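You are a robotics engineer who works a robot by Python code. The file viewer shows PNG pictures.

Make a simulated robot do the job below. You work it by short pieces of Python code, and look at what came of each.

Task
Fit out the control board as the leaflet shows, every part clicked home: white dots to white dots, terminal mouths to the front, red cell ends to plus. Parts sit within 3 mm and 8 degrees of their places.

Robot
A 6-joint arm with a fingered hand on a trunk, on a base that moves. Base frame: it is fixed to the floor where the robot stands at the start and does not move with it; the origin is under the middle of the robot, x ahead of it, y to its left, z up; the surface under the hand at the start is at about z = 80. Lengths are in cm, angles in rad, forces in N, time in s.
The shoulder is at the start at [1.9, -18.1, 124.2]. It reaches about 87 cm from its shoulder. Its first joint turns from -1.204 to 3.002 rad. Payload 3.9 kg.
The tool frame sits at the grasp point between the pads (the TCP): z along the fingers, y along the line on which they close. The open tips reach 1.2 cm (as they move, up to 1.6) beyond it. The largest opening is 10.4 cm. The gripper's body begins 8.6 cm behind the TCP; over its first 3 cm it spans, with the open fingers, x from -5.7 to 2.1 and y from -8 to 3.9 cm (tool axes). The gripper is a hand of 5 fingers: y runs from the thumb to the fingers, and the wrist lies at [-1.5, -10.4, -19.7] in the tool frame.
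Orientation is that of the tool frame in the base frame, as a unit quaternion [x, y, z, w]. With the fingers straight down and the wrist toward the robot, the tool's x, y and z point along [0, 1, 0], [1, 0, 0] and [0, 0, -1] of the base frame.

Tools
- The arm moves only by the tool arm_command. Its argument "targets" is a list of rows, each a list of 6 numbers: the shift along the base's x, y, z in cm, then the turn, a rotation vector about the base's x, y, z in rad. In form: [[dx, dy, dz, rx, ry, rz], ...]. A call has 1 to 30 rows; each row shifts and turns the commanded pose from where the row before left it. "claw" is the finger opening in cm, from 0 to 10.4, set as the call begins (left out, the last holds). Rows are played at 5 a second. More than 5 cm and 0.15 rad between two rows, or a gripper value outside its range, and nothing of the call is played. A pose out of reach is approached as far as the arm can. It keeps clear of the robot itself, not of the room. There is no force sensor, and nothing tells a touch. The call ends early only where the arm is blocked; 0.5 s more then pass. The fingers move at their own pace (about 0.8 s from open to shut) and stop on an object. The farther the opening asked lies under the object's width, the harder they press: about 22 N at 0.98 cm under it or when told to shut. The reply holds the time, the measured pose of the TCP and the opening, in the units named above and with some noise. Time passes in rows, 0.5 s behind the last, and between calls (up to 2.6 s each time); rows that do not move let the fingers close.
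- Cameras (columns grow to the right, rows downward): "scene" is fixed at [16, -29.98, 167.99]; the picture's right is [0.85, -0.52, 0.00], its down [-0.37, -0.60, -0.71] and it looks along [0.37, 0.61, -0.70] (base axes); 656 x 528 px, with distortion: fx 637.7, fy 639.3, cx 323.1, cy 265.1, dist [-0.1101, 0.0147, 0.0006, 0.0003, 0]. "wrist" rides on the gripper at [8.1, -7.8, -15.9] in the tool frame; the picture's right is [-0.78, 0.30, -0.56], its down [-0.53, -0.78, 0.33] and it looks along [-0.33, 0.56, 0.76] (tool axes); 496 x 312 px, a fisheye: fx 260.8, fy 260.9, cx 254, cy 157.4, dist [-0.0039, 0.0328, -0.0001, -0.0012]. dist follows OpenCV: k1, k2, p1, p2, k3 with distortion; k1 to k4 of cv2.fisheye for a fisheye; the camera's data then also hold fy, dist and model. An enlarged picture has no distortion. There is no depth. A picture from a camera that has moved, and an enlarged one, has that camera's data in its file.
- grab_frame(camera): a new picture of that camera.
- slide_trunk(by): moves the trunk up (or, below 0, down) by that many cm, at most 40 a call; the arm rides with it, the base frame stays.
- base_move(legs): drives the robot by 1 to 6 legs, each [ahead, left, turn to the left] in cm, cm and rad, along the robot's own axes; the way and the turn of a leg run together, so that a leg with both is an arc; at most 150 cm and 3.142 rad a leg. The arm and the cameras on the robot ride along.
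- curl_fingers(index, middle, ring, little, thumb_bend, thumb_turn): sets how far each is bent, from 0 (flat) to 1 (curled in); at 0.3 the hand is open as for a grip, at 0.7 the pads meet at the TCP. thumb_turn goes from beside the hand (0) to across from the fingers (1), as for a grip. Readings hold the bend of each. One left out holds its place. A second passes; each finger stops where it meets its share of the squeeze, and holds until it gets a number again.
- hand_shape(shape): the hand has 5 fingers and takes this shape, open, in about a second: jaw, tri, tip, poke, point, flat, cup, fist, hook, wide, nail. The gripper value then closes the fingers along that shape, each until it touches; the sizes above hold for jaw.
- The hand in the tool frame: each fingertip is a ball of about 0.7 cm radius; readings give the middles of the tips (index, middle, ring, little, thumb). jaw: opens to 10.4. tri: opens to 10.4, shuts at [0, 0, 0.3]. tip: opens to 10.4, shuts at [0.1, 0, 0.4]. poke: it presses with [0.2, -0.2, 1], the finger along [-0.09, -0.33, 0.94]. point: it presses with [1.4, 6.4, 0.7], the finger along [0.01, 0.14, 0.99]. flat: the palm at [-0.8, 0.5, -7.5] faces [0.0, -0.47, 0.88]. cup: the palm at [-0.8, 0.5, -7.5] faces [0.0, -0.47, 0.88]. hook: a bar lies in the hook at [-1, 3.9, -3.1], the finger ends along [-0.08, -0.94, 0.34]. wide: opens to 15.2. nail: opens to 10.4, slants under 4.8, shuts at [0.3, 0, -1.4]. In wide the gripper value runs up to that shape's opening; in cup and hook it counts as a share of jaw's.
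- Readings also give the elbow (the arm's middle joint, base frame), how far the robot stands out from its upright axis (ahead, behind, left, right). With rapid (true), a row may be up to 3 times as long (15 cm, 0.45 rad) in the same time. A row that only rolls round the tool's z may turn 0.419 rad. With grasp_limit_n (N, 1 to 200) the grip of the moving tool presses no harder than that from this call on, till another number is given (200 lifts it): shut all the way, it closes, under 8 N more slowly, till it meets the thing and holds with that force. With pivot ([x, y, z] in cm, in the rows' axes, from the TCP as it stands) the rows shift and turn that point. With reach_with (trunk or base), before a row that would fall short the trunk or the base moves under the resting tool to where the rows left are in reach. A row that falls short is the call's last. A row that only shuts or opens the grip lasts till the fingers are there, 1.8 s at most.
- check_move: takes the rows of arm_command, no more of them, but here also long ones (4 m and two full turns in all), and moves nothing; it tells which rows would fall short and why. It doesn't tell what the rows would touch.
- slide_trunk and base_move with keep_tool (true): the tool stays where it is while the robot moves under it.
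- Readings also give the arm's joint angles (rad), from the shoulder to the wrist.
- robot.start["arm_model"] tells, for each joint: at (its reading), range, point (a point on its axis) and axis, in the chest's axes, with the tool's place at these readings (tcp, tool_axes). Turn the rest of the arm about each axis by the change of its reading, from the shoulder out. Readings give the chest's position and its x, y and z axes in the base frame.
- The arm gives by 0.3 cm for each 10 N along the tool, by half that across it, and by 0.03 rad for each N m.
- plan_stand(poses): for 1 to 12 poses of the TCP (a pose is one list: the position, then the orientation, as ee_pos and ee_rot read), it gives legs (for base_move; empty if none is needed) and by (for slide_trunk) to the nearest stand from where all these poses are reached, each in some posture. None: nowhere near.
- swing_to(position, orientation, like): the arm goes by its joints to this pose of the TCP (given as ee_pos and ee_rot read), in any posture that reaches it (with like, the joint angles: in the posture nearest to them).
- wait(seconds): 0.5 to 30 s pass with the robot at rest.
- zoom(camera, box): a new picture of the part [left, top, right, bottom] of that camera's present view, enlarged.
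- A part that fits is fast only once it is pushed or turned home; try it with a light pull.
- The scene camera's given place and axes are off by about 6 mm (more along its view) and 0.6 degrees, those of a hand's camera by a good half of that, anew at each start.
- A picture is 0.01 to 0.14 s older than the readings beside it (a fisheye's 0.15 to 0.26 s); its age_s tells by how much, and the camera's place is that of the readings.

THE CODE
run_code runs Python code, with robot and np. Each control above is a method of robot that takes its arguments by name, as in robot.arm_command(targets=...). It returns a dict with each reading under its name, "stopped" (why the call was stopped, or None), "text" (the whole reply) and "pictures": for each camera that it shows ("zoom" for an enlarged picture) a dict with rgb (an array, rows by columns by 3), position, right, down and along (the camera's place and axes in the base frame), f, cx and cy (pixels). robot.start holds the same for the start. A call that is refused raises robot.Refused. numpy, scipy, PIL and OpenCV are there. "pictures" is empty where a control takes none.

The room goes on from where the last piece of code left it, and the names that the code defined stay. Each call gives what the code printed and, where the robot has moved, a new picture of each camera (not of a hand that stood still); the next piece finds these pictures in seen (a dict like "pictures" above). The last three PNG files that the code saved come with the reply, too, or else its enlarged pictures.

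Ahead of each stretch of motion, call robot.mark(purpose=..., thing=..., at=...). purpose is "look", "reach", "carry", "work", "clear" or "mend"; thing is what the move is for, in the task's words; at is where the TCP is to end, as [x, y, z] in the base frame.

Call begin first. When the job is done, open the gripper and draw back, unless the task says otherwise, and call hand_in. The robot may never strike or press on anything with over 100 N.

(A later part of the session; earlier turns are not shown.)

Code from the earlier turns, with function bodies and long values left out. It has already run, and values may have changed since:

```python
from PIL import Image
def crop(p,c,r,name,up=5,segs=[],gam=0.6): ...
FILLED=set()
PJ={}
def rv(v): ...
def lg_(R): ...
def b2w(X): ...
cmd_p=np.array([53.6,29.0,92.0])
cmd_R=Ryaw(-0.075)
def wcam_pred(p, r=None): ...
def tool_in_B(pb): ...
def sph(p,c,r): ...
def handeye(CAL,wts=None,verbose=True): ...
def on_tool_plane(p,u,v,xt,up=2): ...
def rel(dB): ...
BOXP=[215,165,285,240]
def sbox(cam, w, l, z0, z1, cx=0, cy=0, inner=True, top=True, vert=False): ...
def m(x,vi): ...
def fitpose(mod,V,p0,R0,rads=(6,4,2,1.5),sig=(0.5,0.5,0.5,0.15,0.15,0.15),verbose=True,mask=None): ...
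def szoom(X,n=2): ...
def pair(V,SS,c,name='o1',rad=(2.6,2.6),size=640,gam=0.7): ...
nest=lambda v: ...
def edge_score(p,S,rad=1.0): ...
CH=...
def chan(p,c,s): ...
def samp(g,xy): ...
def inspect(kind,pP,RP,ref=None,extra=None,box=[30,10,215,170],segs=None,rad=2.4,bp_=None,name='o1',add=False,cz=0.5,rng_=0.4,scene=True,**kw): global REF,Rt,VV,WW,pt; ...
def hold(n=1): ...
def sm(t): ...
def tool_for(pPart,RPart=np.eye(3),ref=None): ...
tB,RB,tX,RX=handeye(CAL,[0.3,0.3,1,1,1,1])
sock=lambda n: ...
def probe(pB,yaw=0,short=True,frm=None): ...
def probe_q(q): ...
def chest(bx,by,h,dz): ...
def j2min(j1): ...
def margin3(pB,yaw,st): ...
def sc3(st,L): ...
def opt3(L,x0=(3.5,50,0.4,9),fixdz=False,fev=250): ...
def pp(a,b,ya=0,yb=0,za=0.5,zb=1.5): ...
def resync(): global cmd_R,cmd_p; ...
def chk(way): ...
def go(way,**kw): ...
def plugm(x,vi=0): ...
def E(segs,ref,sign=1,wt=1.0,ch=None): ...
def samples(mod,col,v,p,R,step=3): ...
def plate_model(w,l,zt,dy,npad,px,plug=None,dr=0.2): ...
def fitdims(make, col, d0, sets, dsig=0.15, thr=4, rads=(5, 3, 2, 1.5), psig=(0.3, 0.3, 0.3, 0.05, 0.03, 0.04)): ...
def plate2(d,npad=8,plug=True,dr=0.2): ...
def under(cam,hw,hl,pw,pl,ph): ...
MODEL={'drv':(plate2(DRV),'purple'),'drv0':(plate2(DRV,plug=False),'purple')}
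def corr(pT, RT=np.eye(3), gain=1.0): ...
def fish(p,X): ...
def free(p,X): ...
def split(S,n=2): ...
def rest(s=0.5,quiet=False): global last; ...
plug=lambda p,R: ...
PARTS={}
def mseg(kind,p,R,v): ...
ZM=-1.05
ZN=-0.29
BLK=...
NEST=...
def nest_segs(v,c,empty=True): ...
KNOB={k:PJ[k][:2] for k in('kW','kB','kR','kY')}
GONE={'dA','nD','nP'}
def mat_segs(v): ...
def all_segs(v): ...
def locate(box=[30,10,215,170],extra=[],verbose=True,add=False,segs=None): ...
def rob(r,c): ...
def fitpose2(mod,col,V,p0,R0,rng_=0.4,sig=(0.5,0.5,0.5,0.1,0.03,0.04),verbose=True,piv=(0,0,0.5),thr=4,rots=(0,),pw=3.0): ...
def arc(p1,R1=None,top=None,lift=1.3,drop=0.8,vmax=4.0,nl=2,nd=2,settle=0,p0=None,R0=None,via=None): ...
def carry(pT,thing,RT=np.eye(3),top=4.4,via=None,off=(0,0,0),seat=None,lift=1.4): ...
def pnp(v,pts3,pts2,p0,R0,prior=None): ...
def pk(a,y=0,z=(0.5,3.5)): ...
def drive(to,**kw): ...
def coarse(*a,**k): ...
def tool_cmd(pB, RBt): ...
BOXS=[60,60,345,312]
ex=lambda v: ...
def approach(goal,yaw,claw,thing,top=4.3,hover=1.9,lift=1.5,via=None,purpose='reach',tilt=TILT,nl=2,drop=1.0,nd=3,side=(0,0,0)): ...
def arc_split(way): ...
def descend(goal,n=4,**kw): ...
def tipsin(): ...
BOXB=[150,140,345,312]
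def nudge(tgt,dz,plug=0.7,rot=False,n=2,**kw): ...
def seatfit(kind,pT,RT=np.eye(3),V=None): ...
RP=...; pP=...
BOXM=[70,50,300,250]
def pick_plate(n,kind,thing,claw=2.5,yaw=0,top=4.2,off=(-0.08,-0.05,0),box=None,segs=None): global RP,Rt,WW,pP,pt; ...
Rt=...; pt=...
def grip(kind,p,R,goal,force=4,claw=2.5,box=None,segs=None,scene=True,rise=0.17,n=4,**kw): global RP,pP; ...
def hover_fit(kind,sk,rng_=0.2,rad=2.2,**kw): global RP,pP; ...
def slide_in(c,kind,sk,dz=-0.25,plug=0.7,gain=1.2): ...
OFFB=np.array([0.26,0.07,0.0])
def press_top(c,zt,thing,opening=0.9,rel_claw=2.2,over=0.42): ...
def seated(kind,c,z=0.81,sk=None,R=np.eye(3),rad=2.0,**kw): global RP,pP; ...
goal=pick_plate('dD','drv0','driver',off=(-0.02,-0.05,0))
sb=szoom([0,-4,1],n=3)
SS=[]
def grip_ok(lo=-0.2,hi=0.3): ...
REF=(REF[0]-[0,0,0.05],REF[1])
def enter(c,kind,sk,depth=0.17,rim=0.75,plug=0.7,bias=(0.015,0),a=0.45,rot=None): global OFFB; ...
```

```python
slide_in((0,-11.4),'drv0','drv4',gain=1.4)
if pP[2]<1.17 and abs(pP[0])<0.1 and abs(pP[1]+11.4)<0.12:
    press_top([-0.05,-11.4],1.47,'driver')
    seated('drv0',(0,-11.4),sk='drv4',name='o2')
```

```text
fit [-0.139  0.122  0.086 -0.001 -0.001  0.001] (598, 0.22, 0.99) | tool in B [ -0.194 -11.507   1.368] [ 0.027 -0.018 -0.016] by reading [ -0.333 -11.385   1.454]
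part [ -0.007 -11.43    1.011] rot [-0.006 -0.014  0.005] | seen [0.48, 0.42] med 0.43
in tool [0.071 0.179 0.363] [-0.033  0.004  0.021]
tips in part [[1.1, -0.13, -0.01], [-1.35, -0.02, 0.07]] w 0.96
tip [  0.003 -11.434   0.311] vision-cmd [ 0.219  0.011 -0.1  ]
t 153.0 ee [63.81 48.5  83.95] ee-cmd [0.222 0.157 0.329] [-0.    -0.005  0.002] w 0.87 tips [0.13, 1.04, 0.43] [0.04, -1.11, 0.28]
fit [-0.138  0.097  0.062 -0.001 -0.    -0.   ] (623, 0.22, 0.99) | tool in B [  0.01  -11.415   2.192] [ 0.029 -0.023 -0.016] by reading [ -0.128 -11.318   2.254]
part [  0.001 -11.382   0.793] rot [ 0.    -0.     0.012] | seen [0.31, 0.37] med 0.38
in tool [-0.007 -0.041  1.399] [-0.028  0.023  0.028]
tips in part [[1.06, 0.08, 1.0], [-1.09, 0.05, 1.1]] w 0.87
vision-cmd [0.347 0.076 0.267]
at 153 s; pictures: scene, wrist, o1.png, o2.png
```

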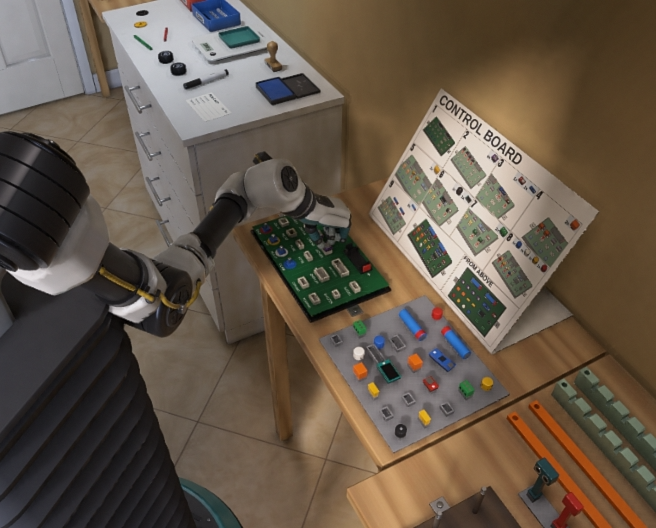

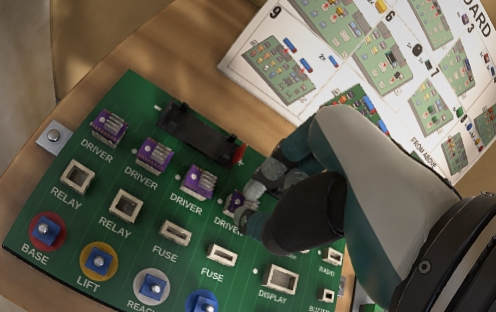

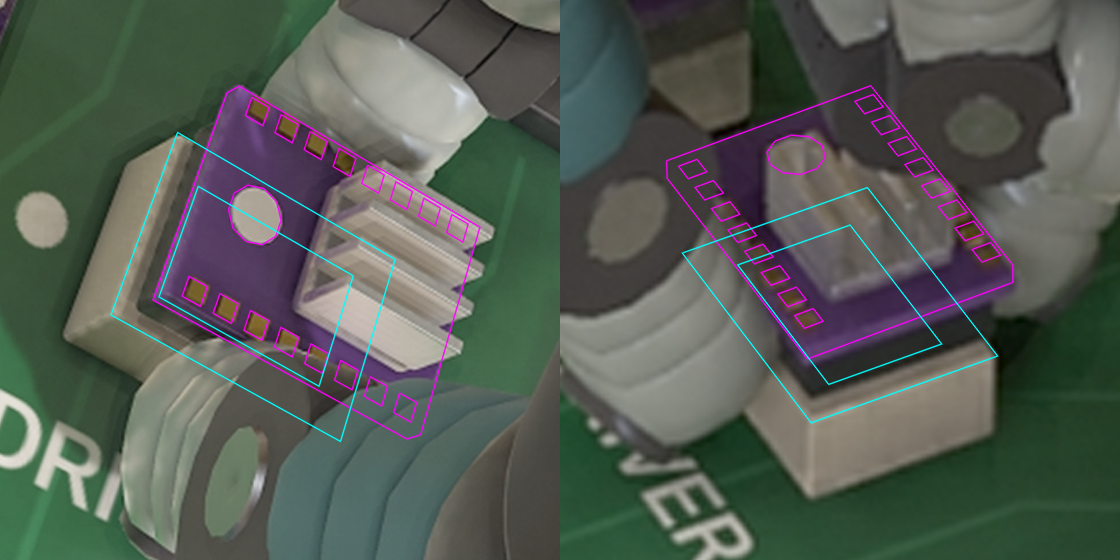

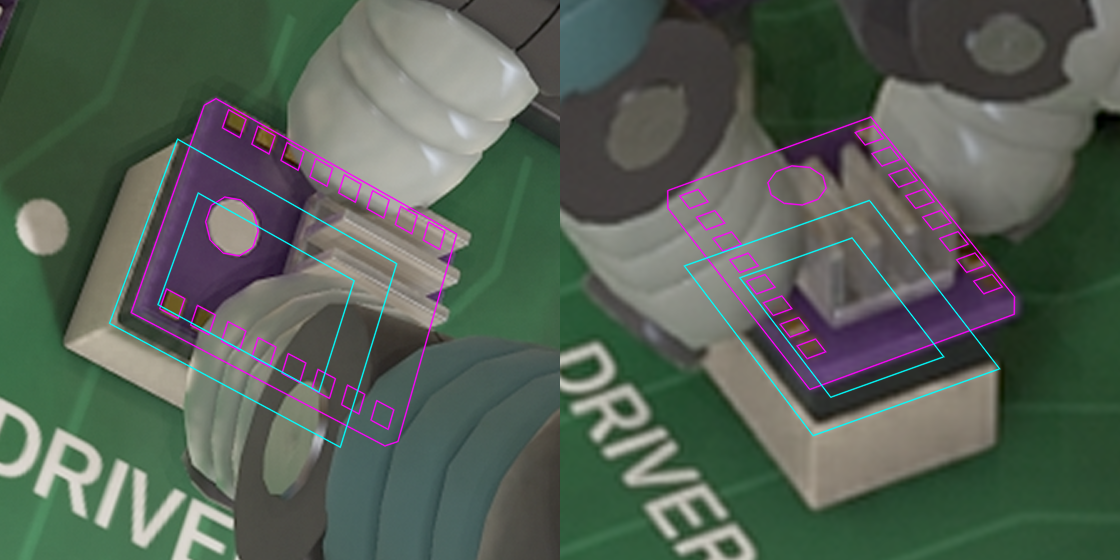

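```python
FILLED.add('drv4')
```

```text
Z (box, name, cam='scene')
ZB (cx, cy, name, k=6, up=1.5, cam='scene')
ray (p, u, v, up=1.5)
bp (p, u, v, z, up=1.5)
fk (q, chest_p=array([0., 0., 0.]), chest_R=array([[1., 0., 0.],
       [0., 1., 0.],
       [0., 0., 1.]]), pts=False)
Ryaw (yaw)
quat (R)
ik (pt, Rt, qi, cp, cR, it=60, lim=True)
chest (bx, by, h, dz)
yawrange (pt, st)
rod (a, t)
allik (pt, Rt, st, n=40)
yr (pt, q, st, y0=-0.07)
margin (pt, yaw, st, qi=None)
score (st)
m (x, vi)
minimize (fun, x0, args=(), method=None, jac=None, hess=None, hessp=None, bounds=None, constraints=(), tol=None, callback=None, options=None)
sc (st)
margin2 (pt, yaw, st)
sc2 (st, L)
opt (L, x0=(5, 50, 0.4, 9))
ZA (cx, cy, n=4, k=6, cam='scene')
least_squares (fun, x0, jac='2-point', bounds=(-inf, inf), method='trf', ftol=1e-08, xtol=1e-08, gtol=1e-08, x_scale=None, loss='linear', f_scale=1.0, diff_step=None, tr_solver=None, tr_options=None, jac_sparsity=None, max_nfev=None, verbose=0, args=(), kwargs=None, callback=None, workers=None)
map_coordinates (input, coordinates, output=None, order=3, mode='constant', cval=0.0, prefilter=True)
gaussian_filter (input, sigma, order=0, output=None, mode='reflect', cval=0.0, truncate=4.0, *, radius=None, axes=None)
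proj (p, X)
ortho (p)
Rz (a)
rect (w, l, z, cx=0, cy=0)
circ (r, z, cx=0, cy=0, a0=0, a1=6.283185307179586, n=16)
place (segs, x, y, z, yaw)
prep (p, s=0.7)
search (p, uv, n, rad, minmag=2.0)
fit (model, x0, views, rads=(5, 3, 2, 1.5), step=3, prior=None, mask=None, full=False)
draw (p, segsl, name=None, up=2, crop=None, col=(255, 0, 255), gam=0.8)
hgt (p, top, bot, z0, up=1.5)
sockm (x, vi=0)
sock_segs (n, sides=(0, 3), h=0.75, e=0.01)
boardm (x, vi=0)
xf (p, R, t)
toB (p)
crop (p, c, r, name, up=5, segs=[], gam=0.6)
box (w, l, z0, z1, cx=0, cy=0, sides=(0, 3))
cyl (p, r, z0, z1, cx, cy, bottom=True)
holder (x, vi=0)
f2 (p, u, v, z)
modA (x)
modB (x)
visible (c)
corners_init (p, pts, z, up)
nestm (x)
show (r, keys=('time_s', 'stopped', 'ee_pos', 'ee_rot', 'width', 'bend', 'joint angles', 'robot x, y, heading', 'chest position', 'trunk travel left (down, up)'))
leg (frm, to)
WZ (cx, cy, k=3, n=2)
WB (box, n=2, cam='wrist')
vsides (cam, cx, cy, w, l, yaw=0)
board_segs (cam)
campose (views, S, x0=array([0., 0., 0., 0., 0., 0.]), rads=(6, 4, 2, 1.5), prior=None, mask=None, piv=None)
tri (obs)
vbox (p, w, l, z0, z1, cx, cy, yaw, top=True, vert=True)
fitA (n, p, c, w, l)
fitB (n, p, c, w, l, zt)
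chest_now (r=None)
pose_of (r)
camT (p)
run (name, m, x0, V, rads=(4, 3, 2, 1.5), prior=None)
rv (v)
lg_ (R)
handeye (CAL, wts=None, verbose=True)
b2w (X)
rows_for (way, p0=None, R0=None)
play (way, quiet=False, **kw)
line (p1, R1=None, n=None, v=2.5, p0=None, R0=None, ease=True)
wcam_pred (p, r=None)
tool_in_B (pb)
sph (p, c, r)
on_tool_plane (p, u, v, xt, up=2)
rel (dB)
locate (box=[30, 10, 215, 170], extra=[], verbose=True, add=False, segs=None)
sbox (cam, w, l, z0, z1, cx=0, cy=0, inner=True, top=True, vert=False)
plate_model (w, l, zt, dy, npad, px, plug=None, dr=0.2)
fitpose (mod, V, p0, R0, rads=(6, 4, 2, 1.5), sig=(0.5, 0.5, 0.5, 0.15, 0.15, 0.15), verbose=True, mask=None)
szoom (X, n=2)
pair (V, SS, c, name='o1', rad=(2.6, 2.6), size=640, gam=0.7)
nest (v)
edge_score (p, S, rad=1.0)
coarse (*a, **k)
chan (p, c, s)
E (segs, ref, sign=1, wt=1.0, ch=None)
samples (mod, col, v, p, R, step=3)
samp (g, xy)
fitpose2 (mod, col, V, p0, R0, rng_=0.4, sig=(0.5, 0.5, 0.5, 0.1, 0.03, 0.04), verbose=True, piv=(0, 0, 0.5), thr=4, rots=(0,), pw=3.0)
hold (n=1)
sm (t)
arc (p1, R1=None, top=None, lift=1.3, drop=0.8, vmax=4.0, nl=2, nd=2, settle=0, p0=None, R0=None, via=None)
tool_for (pPart, RPart=array([[1., 0., 0.],
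       [0., 1., 0.],
       [0., 0., 1.]]), ref=None)
chk (way)
sock (n)
probe (pB, yaw=0, short=True, frm=None)
probe_q (q)
j2min (j1)
margin3 (pB, yaw, st)
sc3 (st, L)
opt3 (L, x0=(3.5, 50, 0.4, 9), fixdz=False, fev=250)
pp (a, b, ya=0, yb=0, za=0.5, zb=1.5)
resync ()
go (way, **kw)
plugm (x, vi=0)
under (cam, hw, hl, pw, pl, ph)
fitdims (make, col, d0, sets, dsig=0.15, thr=4, rads=(5, 3, 2, 1.5), psig=(0.3, 0.3, 0.3, 0.05, 0.03, 0.04))
plate2 (d, npad=8, plug=True, dr=0.2)
corr (pT, RT=array([[1., 0., 0.],
       [0., 1., 0.],
       [0., 0., 1.]]), gain=1.0)
fish (p, X)
free (p, X)
split (S, n=2)
rest (s=0.5, quiet=False)
plug (p, R)
mseg (kind, p, R, v)
nest_segs (v, c, empty=True)
mat_segs (v)
all_segs (v)
approach (goal, yaw, claw, thing, top=4.3, hover=1.9, lift=1.5, via=None, purpose='reach', tilt=array([[ 1.   ,  0.   ,  0.   ],
       [ 0.   ,  0.999,  0.035],
       [ 0.   , -0.035,  0.999]]), nl=2, drop=1.0, nd=3, side=(0, 0, 0))
descend (goal, n=4, **kw)
rob (r, c)
carry (pT, thing, RT=array([[1., 0., 0.],
       [0., 1., 0.],
       [0., 0., 1.]]), top=4.4, via=None, off=(0, 0, 0), seat=None, lift=1.4)
pnp (v, pts3, pts2, p0, R0, prior=None)
pk (a, y=0, z=(0.5, 3.5))
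drive (to, **kw)
_coarse (views, SS, rng_=0.4, step=0.08, axes=None)
ex (v)
tool_cmd (pB, RBt)
arc_split (way)
tipsin ()
nudge (tgt, dz, plug=0.7, rot=False, n=2, **kw)
seatfit (kind, pT, RT=array([[1., 0., 0.],
       [0., 1., 0.],
       [0., 0., 1.]]), V=None)
press_top (c, zt, thing, opening=0.9, rel_claw=2.2, over=0.42)
grip (kind, p, R, goal, force=4, claw=2.5, box=None, segs=None, scene=True, rise=0.17, n=4, **kw)
hover_fit (kind, sk, rng_=0.2, rad=2.2, **kw)
enter (c, kind, sk, depth=0.17, rim=0.75, plug=0.7, bias=(0.015, 0), a=0.45, rot=None)
slide_in (c, kind, sk, dz=-0.25, plug=0.7, gain=1.2)
seated (kind, c, z=0.81, sk=None, R=array([[1., 0., 0.],
       [0., 1., 0.],
       [0., 0., 1.]]), rad=2.0, **kw)
grip_ok (lo=-0.2, hi=0.3)
at 153 s; pictures: none, as the robot has not moved
```

```python
print(PARTS['radio'],PJ,NEST,BLK,KNOB,MODEL.keys(),CH,BOXM,BOXB,BOXS,BOXP,OFFB,ZM,ZN,sep='\n')
r=robot.grab_frame(camera='scene'); Image.fromarray(r['pictures']['scene']['rgb']).resize((1312,1056),Image.BICUBIC).save('o1.png')
```

```text
('radio0', array([  0.376, -47.275,  -0.254]), array([[-1.   , -0.001, -0.   ],
       [ 0.001, -1.   , -0.   ],
       [-0.   , -0.   ,  1.   ]]))
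{'dB': array([ -4.158, -47.705,  -0.002,   1.745,   2.202,   0.376,   1.394,   1.972,  -1.063]), 'dC': array([ -8.642, -48.303,  -0.002,   1.757,   2.192,   0.382,   1.472,   2.046,  -0.991]), 'dD': array([  0.356, -52.111,   0.001,   1.773,   2.251,   0.366,   1.448,   1.989,  -1.048]), 'radio': array([  0.378, -47.315,   0.001,   1.767,   2.405,   0.301,   1.173,   2.164,  -1.071]), 'tB': array([  4.889, -50.93 ,   0.004,   1.382,   2.166,   1.074,  -0.242]), 'rA': array([ -8.623, -39.915,  -0.007,   1.56 ,   1.947,   1.268,  -0.251]), 'rB': array([  0.38 , -42.586,  -0.006,   1.55 ,   1.947]), 'fA': array([ -8.619, -44.059,  -0.001,   0.973,   1.971,   0.985,  -0.106]), 'fB': array([ -4.118, -52.224,   0.003,   0.979,   1.98 ,   0.986,  -0.094]), 'dA': array([ -8.614, -31.591,  -0.001,   1.731,   2.181,   0.338]), 'tA': array([ -4.097, -31.721,   0.002,   1.358,   2.129,   1.057,  -0.319]), 'kW': array([ -6.654, -36.069,   0.94 ,   0.209,  -1.07 ]), 'kB': array([ -2.326, -35.544,   0.899,   0.266,  -1.147]), 'kR': array([ 10.285, -34.82 ,   0.912,   0.273,  -1.11 ]), 'kY': array([  8.876, -51.374,   0.929,   0.247,  -1.031]), 'proc': array([  4.841, -44.112,   0.2  ,   2.087,   4.653]), 'disp': array([ -4.274, -41.875,  -0.02 ,   2.593,   4.08 ,   0.192]), 'buz': array([ -8.608, -52.455,   0.875,  -0.332])}
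{'dA': (-8.612, -31.583, 1.47, 1.97), 'dB': (-4.12, -47.7, 1.47, 1.97), 'dC': (-8.62, -48.3, 1.47, 1.97), 'dD': (0.375, -52.085, 1.47, 1.97), 'radio': (0.38, -47.28, 1.17, 2.17), 'tA': (-4.1, -31.72, 1.27, 2.17), 'tB': (4.889, -50.93, 1.27, 2.17), 'rA': (-8.62, -39.915, 1.57, 1.77), 'rB': (0.38, -42.586, 1.57, 1.77), 'fA': (-8.619, -44.059, 0.93, 2.01), 'fB': (-4.118, -52.224, 0.93, 2.01), 'buz': (-8.61, -52.45, 1.07, 1.47), 'nD': (np.float64(0.4015754966072084), np.float64(-37.06991466378878), np.float64(1.764737519442623), np.float64(2.9690720710281315)), 'nP': (np.float64(-4.099873007298707), np.float64(-37.551100891199646), np.float64(1.5679930723852062), np.float64(4.1734312136738945))}
{'tA': (-4.1, -31.72, 1.37, 2.15, -0.29, 1.07), 'tB': (4.889, -50.93, 1.37, 2.15, -0.29, 1.07), 'rA': (-8.62, -39.915, 1.56, 1.95, -0.29, 1.27), 'rB': (0.38, -42.586, 1.56, 1.95, -0.29, 1.27), 'fA': (-8.619, -44.059, 0.975, 1.975, -0.1, 0.985), 'fB': (-4.118, -52.224, 0.975, 1.975, -0.1, 0.985)}
{'kW': array([ -6.654, -36.069]), 'kB': array([ -2.326, -35.544]), 'kR': array([ 10.285, -34.82 ]), 'kY': array([  8.876, -51.374])}
dict_keys(['drv', 'drv0', 'radio0', 'radio'])
{'purple': (0.4, -1, 0.6), 'red': (1, -0.5, -0.5), 'blue': (-0.8, -0.2, 1), 'teal': (-1, 0.55, 0.45), 'orange': (1, -0.3, -0.7), 'yellow': (0.55, 0.45, -1), 'green': (-0.6, 1, -0.4), 'white': (0.33, 0.33, 0.33), 'black': (-0.33, -0.33, -0.33)}
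[70, 50, 300, 250]
[150, 140, 345, 312]
[60, 60, 345, 312]
[215, 165, 285, 240]
[ 0.287  0.092 -0.035]
-1.05
-0.29
at 153 s; pictures: o1.png
```

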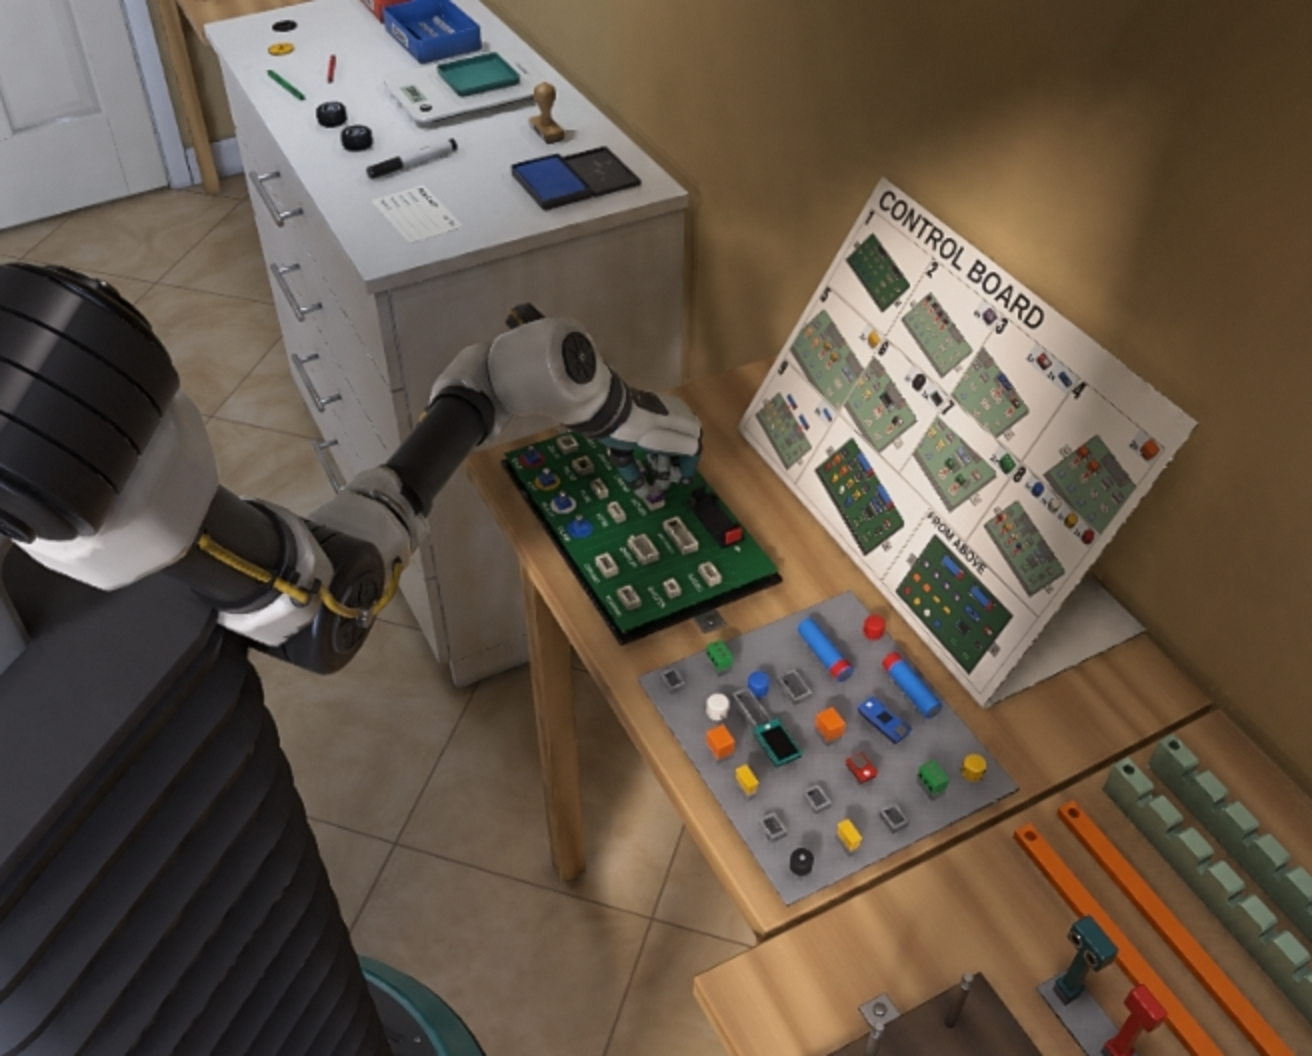

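```python
for k in ['radio','radio0']:
    f=MODEL[k][0]; print(k,MODEL[k][1],[ (n,c.cell_contents) for n,c in zip(f.__code__.co_freevars,f.__closure__)])
print(last['text'])
z=szoom([0.4,-47.3,0],n=4)
Image.fromarray(((np.clip(z['rgb'],0,255)/255)**0.7*255).astype(np.uint8)).resize((1312,1056),Image.BICUBIC).save('o1.png')
```

```text
radio red [('dr', 0.2), ('dy', np.float64(0.7640643260595283)), ('hl', 2.2), ('hw', 1.4), ('l', np.float64(2.374880469118135)), ('npad', 9), ('ph', 0.68), ('pl', 1.5), ('plug', True), ('pw', 0.5), ('px', np.float64(0.718289690430803)), ('th', 0.17), ('w', np.float64(1.6770609604386577)), ('zt', 0.66)]
radio0 red [('dr', 0.2), ('dy', np.float64(0.7640643260595283)), ('hl', 2.2), ('hw', 1.4), ('l', np.float64(2.374880469118135)), ('npad', 9), ('ph', 0.68), ('pl', 1.5), ('plug', False), ('pw', 0.5), ('px', np.float64(0.718289690430803)), ('th', 0.17), ('w', np.float64(1.6770609604386577)), ('zt', 0.66)]
time_s: 153.0
ee_pos: [63.81, 48.5, 83.95]
ee_rot: [0.739, 0.673, 0.018, -0.001]
width: 0.87
shape: tip
bend: [0.67, 0.98, 0.99, 1.0, 0.67, 1.0]
fingertips: [[0.13, 1.04, 0.43], [-0.8, -0.23, -5.32], [-2.45, -0.55, -6.14], [-3.65, -0.68, -6.75], [0.04, -1.11, 0.28]]
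joint angles: [0.408, -0.108, 0.0, 1.119, -0.592, -1.047, 0.909]
elbow: [25.47, 32.65, 104.51]
trunk travel left (down, up): [-44.1, 1.6]
robot x, y, heading: [3.57, 35.32, 0.613]
stands out: [60.9, 31.4, 28.4, 30.2]
chest position: [1.2, 33.28, 133.72]
chest axes: [[0.8165, 0.5774, -0.0014], [-0.5774, 0.8165, 0.0014], [0.002, -0.0003, 1.0]]
at 153 s; pictures: o1.png
```

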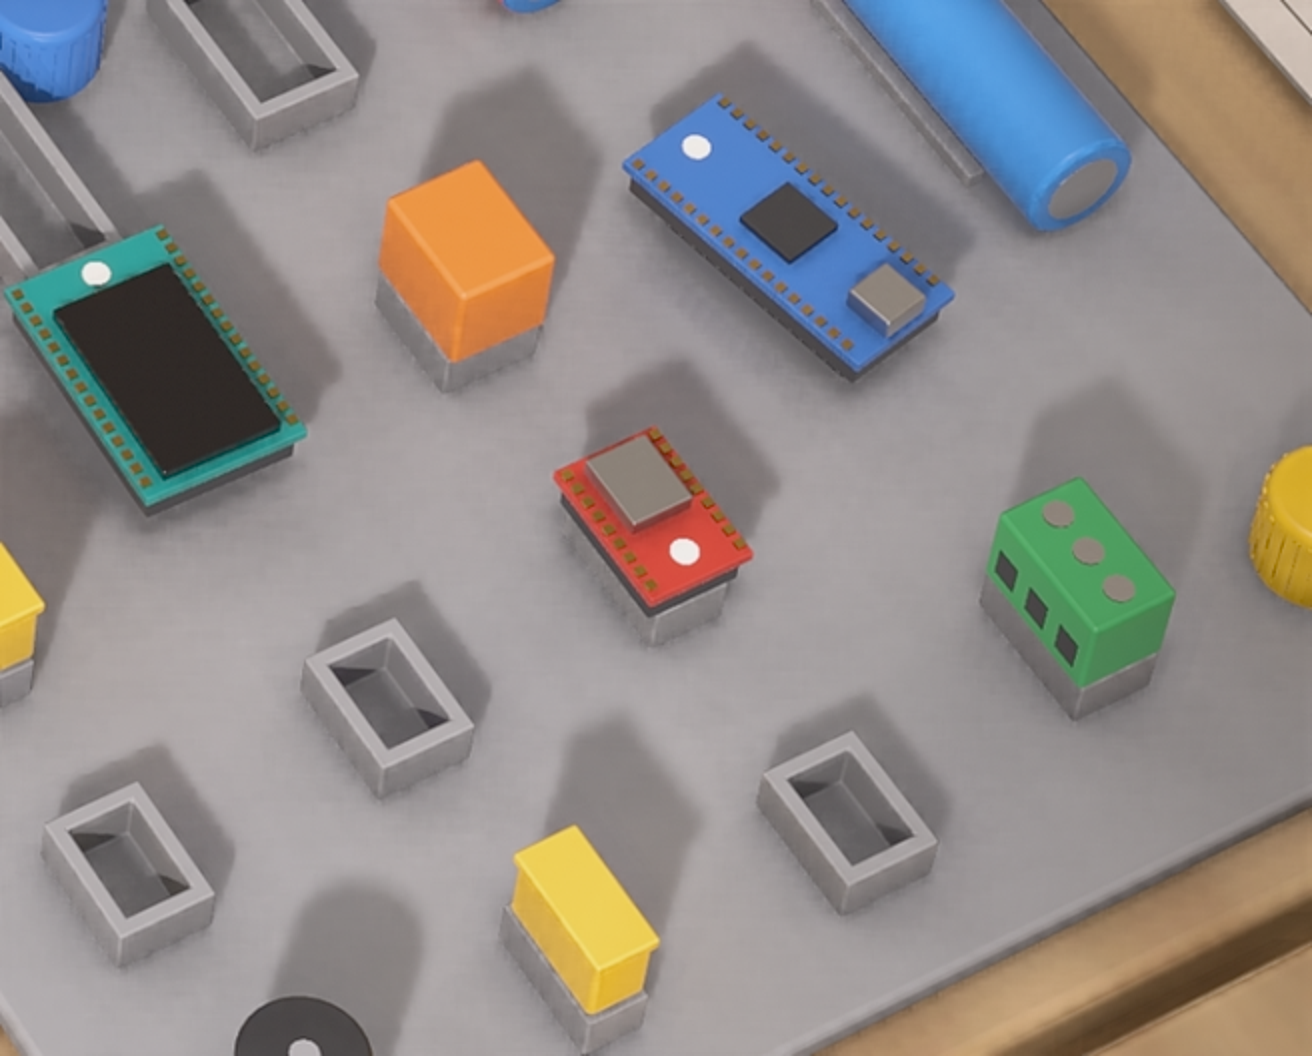

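```python
pt,Rt,WW=locate(box=[130,20,420,312])
z=szoom([0,-11.4,3.0],n=3)
def grid_tool(v,xt=0.0):
    S=[]
    for y in np.arange(-4,4.1,1): S.append([[xt,y,1],[xt,y,-4]])
    for zz in np.arange(-4,1.1,1): S.append([[xt,-4,zz],[xt,4,zz]])
    return np.array(S)@Rt.T+pt
pair([WW[0],z],[[grid_tool(WW[0])],[grid_tool(z)]],pt+[0,0,1.2],rad=(4.5,4.5),size=750)
```

```text
fit [-0.134  0.099  0.061 -0.001  0.    -0.   ] (411, 0.12, 1.0) | tool in B [  0.006 -11.418   2.193] [ 0.028 -0.023 -0.016] by reading [ -0.128 -11.318   2.254]
at 153 s; pictures: o1.png
```

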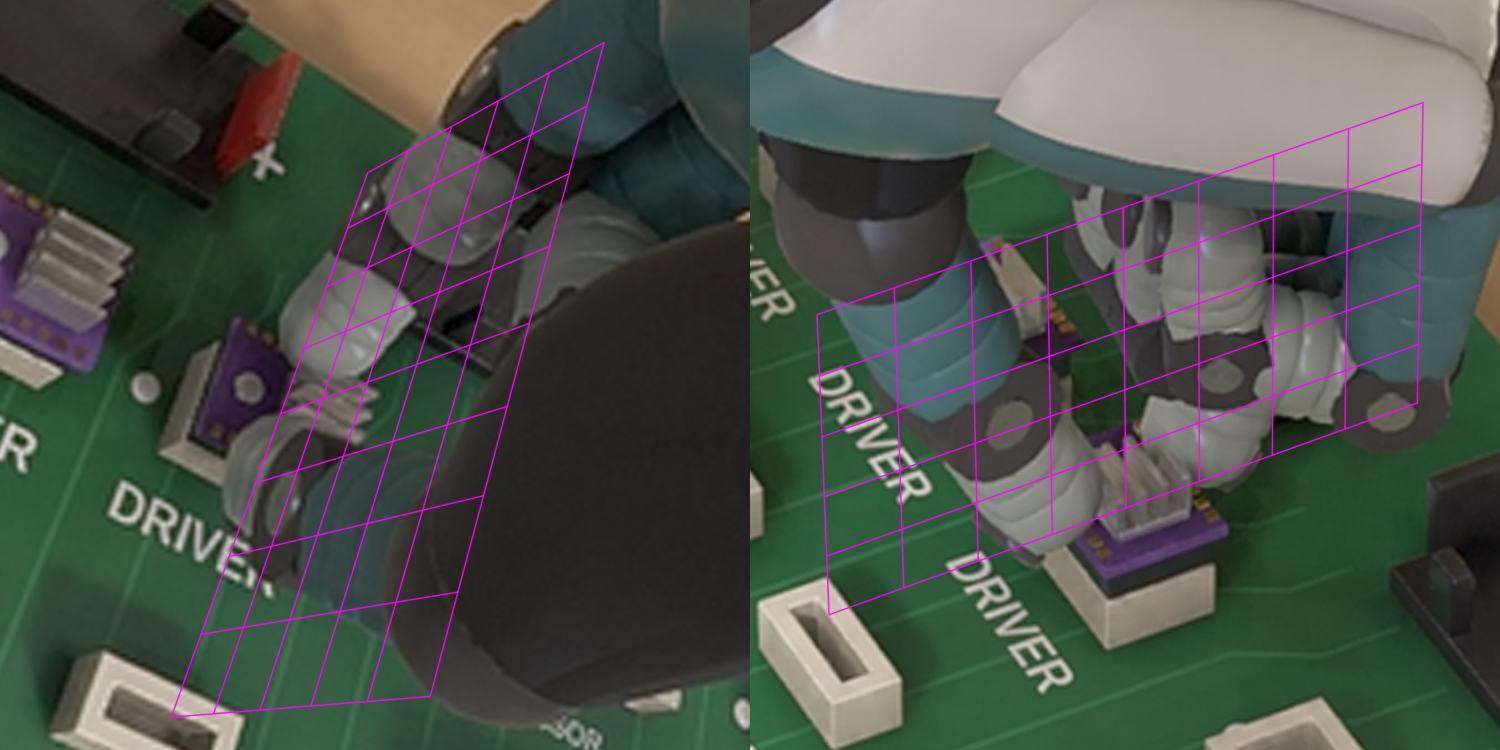

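```python
h=np.pi/2
goal=pick_plate('radio','radio0','radio',claw=3.0,yaw=-h,top=4.3,off=(-0.08,-0.08,0))
_,p,R=PARTS['radio']
pP,RP=inspect('radio0',p,R,box=BOXM,segs=mat_segs,rng_=0.1,rad=4.5,sig=(.1,.1,.05,.02,.02,.03),thr=3,cz=1.0); tipsin()
```

```text
t 157.9 ee [61.53 12.53 83.69] ee-cmd [ 0.062 -0.007 -0.033] [0.003 0.005 0.003] w 3.13 tips [-0.02, 2.24, 0.35] [0.0, -2.35, 0.28]
fit [ 0.132  0.044  0.114 -0.001 -0.002  0.001] (317, 0.37, 0.74) | tool in B [  0.226 -47.401   1.89 ] [-0.03  -0.019 -1.569] by reading [  0.358 -47.357   2.003]
fit [ 0.132  0.044  0.113 -0.001 -0.003  0.001] (319, 0.37, 0.73) | tool in B [  0.226 -47.401   1.89 ] [-0.03  -0.019 -1.569] by reading [  0.358 -47.357   2.003]
part [  0.374 -47.294  -0.256] rot [ 0.002  0.01  -0.002] | seen [0.8, 0.22] med 0.2
in tool [ 0.164 -0.175  2.141] [-0.029  0.024 -1.574]
tips in part [[0.18, 2.35, 1.87], [0.18, -2.24, 1.79]] w 3.13
at 158 s; pictures: scene, wrist, o1.png
```

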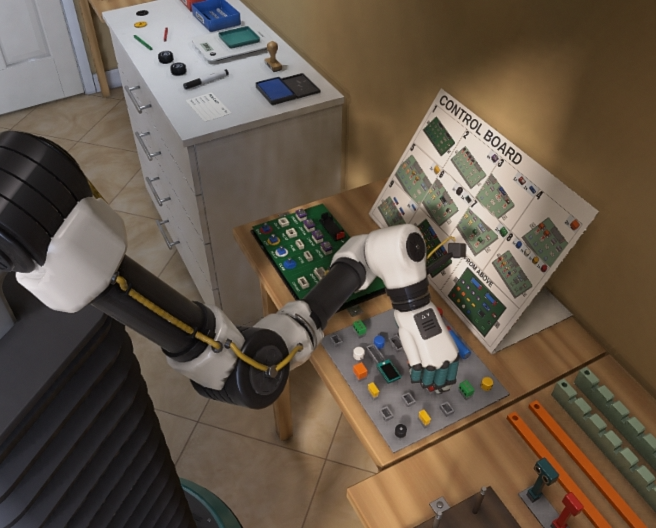

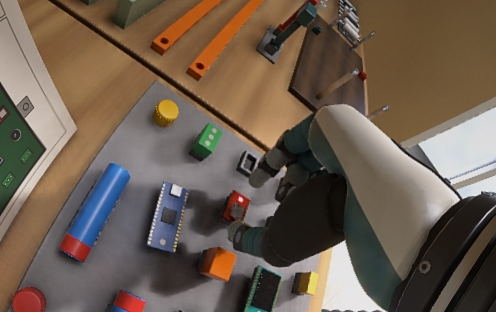

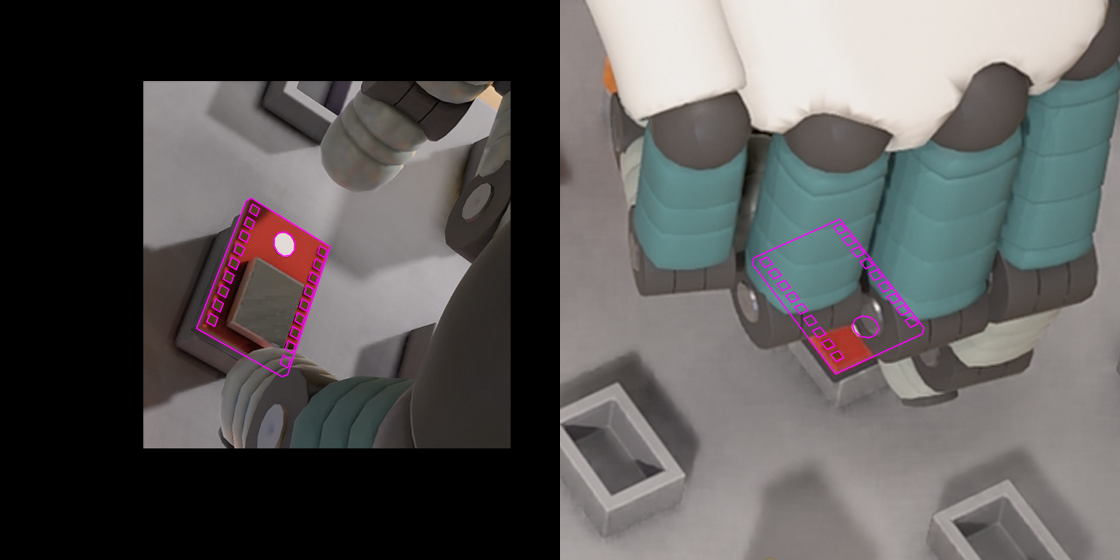

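```python
goal=np.array([0.376,-47.33,0.30])
grip('radio0',p,R,goal,force=4,claw=3.0,scene=False,rise=0.1)
print('tool',pt)
```

```text
t 160.5 ee [61.77 12.73 82.07] ee-cmd [ 0.147  0.134 -0.062] [0.003 0.005 0.003] w 1.95 tips [0.04, 1.88, 0.45] [0.06, -1.63, 0.3]
fit [ 0.121  0.115 -0.015 -0.002 -0.003 -0.   ] (323, 0.41, 0.76) | tool in B [  0.462 -47.255   0.399] [-0.03  -0.018 -1.567] by reading [  0.583 -47.14    0.383]
part [  0.426 -47.288  -0.206] rot [0.007 0.004 0.003] | seen [0.66] med 0.16
in tool [-0.032  0.014  0.605] [-0.027  0.032 -1.57 ]
tips in part [[-0.07, 1.86, 0.23], [-0.09, -1.65, 0.24]] w 1.95
tool [  0.462 -47.255   0.399]
at 161 s; pictures: scene, wrist, o1.png
```

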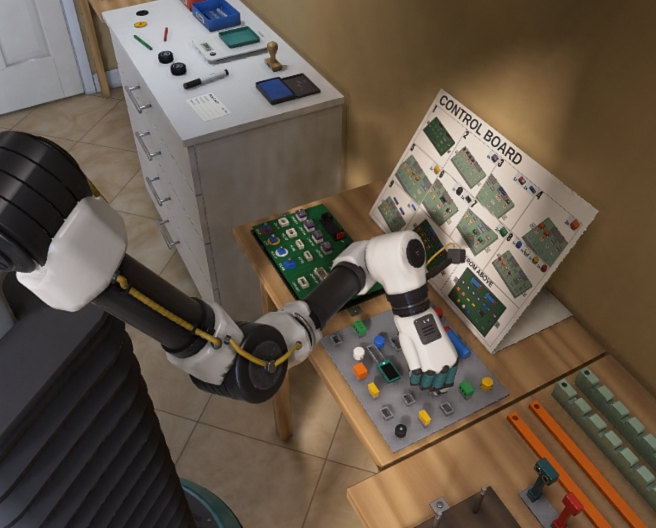

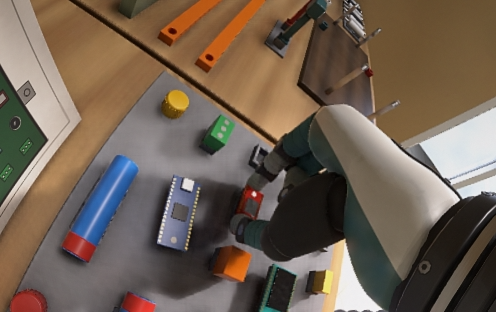

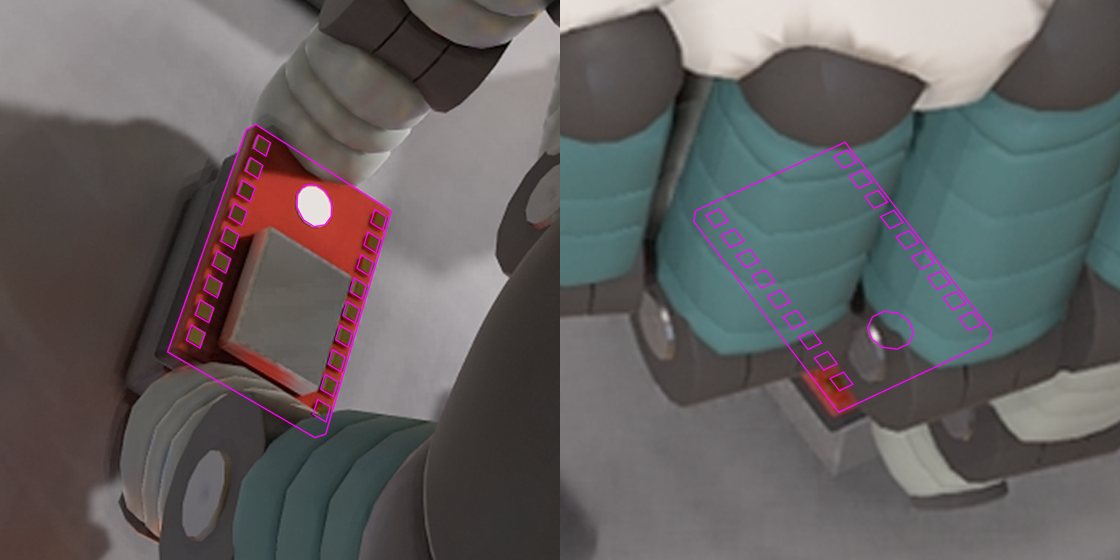

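```python
ptg,Rtg=tool_for([0,-22.8,1.85])
robot.mark(purpose='carry',thing='radio',at=b2w(ptg-[0,0,1.0]).round(1).tolist())
go([(rel([0,0,0.35]),cmd_R),(rel([0,0,0.9]),cmd_R),(rel([0,0,1.5]),cmd_R)],quiet=True); rest()
GONE.add('radio')
pP,RP=inspect('radio0',None,None,ref=REF,box=BOXM,segs=mat_segs,rng_=0.2,scene=False,rad=2.6,sig=(.15,.15,.12,.06,.06,.04),thr=3); tipsin()
```

```text
t 162.0 ee [61.84 12.61 83.67] ee-cmd [0.217 0.014 0.038] [0.003 0.005 0.003] w 1.95 tips [0.04, 1.88, 0.45] [0.06, -1.63, 0.3]
fit [ 0.169  0.072  0.022 -0.    -0.004  0.002] (326, 0.37, 0.75) | tool in B [  0.492 -47.325   1.962] [-0.032 -0.019 -1.57 ] by reading [  0.661 -47.254   1.983]
part [  0.428 -47.334   1.3  ] rot [ 0.018  0.005 -0.007] | seen [0.67] med 0.2
in tool [-0.058 -0.013  0.662] [-0.037  0.041 -1.578]
tips in part [[-0.11, 1.88, 0.31], [-0.11, -1.63, 0.28]] w 1.95
at 162 s; pictures: scene, wrist, o1.png
```

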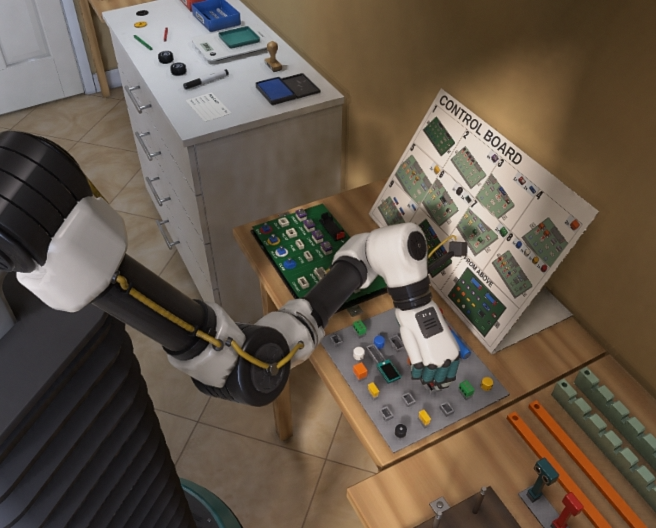

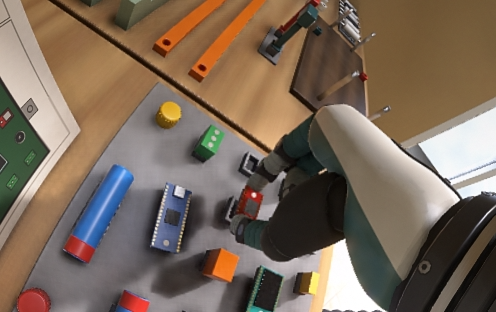

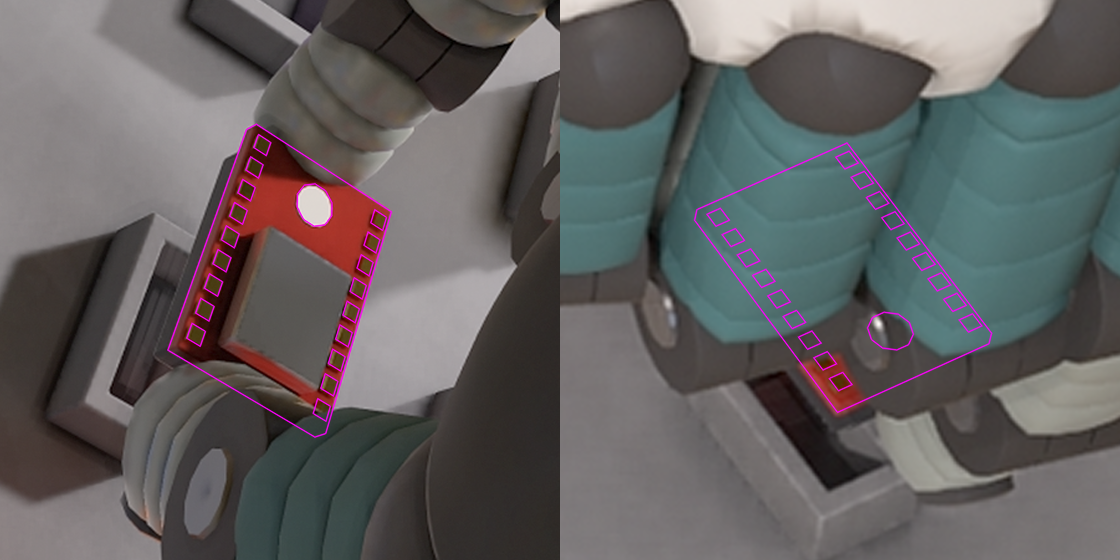

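```python
REF0=REF
ptg,Rtg=tool_for([0,-22.8,1.9]); ptg=ptg-np.array([0.2,0.05,0])
way=arc(b2w(ptg),RB@Rtg,top=tB[2]+3.8,nl=0,drop=0.8,nd=3,via=np.pi)
print(len(way)); go(way,quiet=True); rest()
hover_fit('radio','radio',thr=3)
```

```text
27
t 168.2 ee [62.76 37.21 84.19] ee-cmd [-0.032  0.218 -0.065] [ 0.002  0.002 -0.001] w 1.95 tips [0.04, 1.88, 0.45] [0.06, -1.63, 0.3]
fit [-0.156  0.097 -0.011 -0.001 -0.002  0.   ] (379, 0.12, 1.0) | tool in B [ -0.153 -22.752   2.508] [ 0.042 -0.04   1.577] by reading [ -0.309 -22.656   2.497]
part [ -0.122 -22.777   1.866] rot [-0.013  0.014 -0.008] | seen [0.61, 0.53, 0.0] med 0.19
in tool [-0.032 -0.058  0.64 ] [-0.042  0.061 -1.586]
tips in part [[-0.1, 1.92, 0.31], [-0.07, -1.59, 0.24]] w 1.95
tip [ -0.131 -22.786   1.166] vision-cmd [ 0.108  0.118 -0.054]
at 168 s; pictures: scene, wrist, o1.png
```

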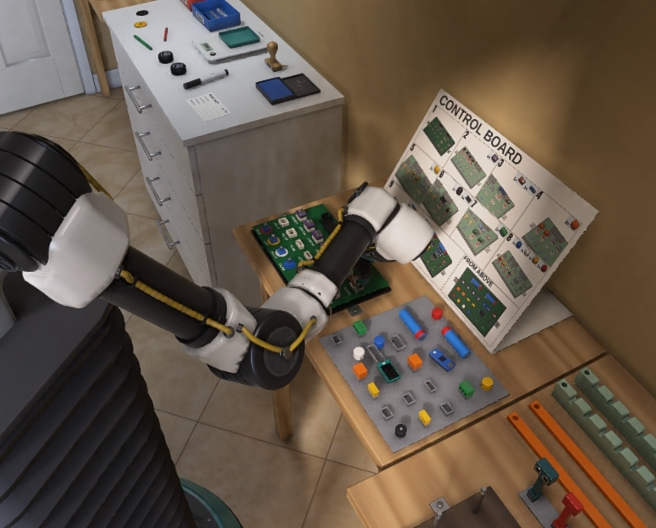

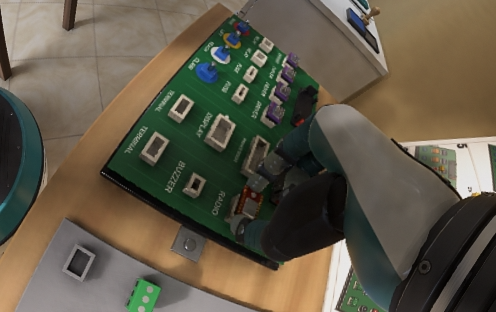

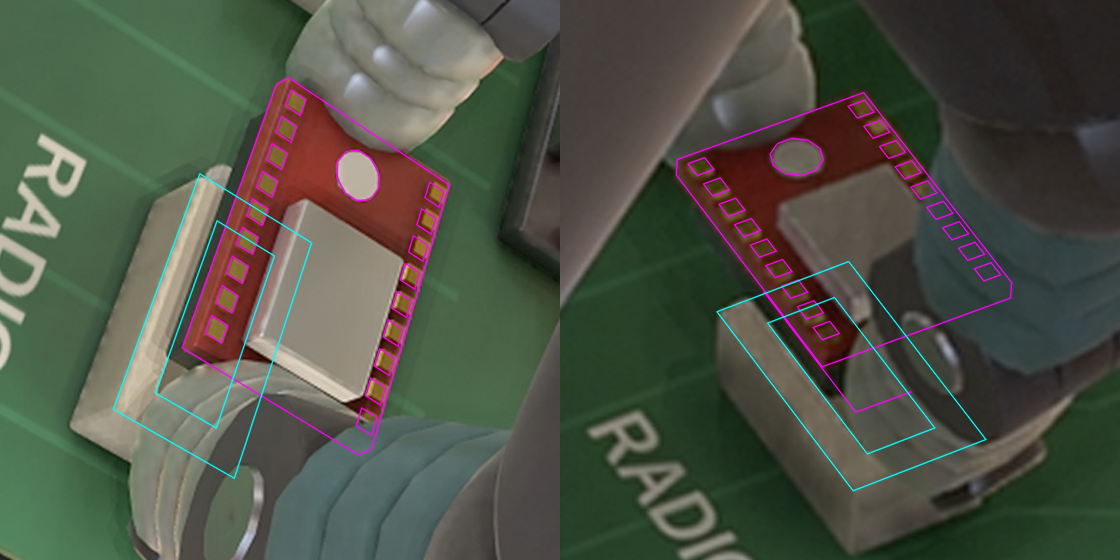

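```python
OFFB0=OFFB.copy(); OFFB=np.array([0.15,0.11,-0.045])
enter((0,-22.8),'radio0','radio',bias=(0.0,0))
```

```text
fit [-0.1    0.03  -0.012 -0.    -0.003  0.   ] (362, 0.15, 1.0) | tool in B [  0.027 -22.758   1.929] [ 0.041 -0.041  1.577] by reading [ -0.073 -22.728   1.917]
part [  0.168 -22.653   1.296] rot [ 0.004  0.037 -0.016] | seen [0.51, 0.52] med 0.21
in tool [-0.142  0.071  0.637] [-0.009  0.067 -1.594]
tips in part [[-0.2, 1.56, 0.25], [-0.13, -1.9, 0.28]] w 2.12
tip [  0.142 -22.65    0.597] vision-cmd [ 0.179  0.122 -0.042]
at 170 s; pictures: scene, wrist, o1.png
```

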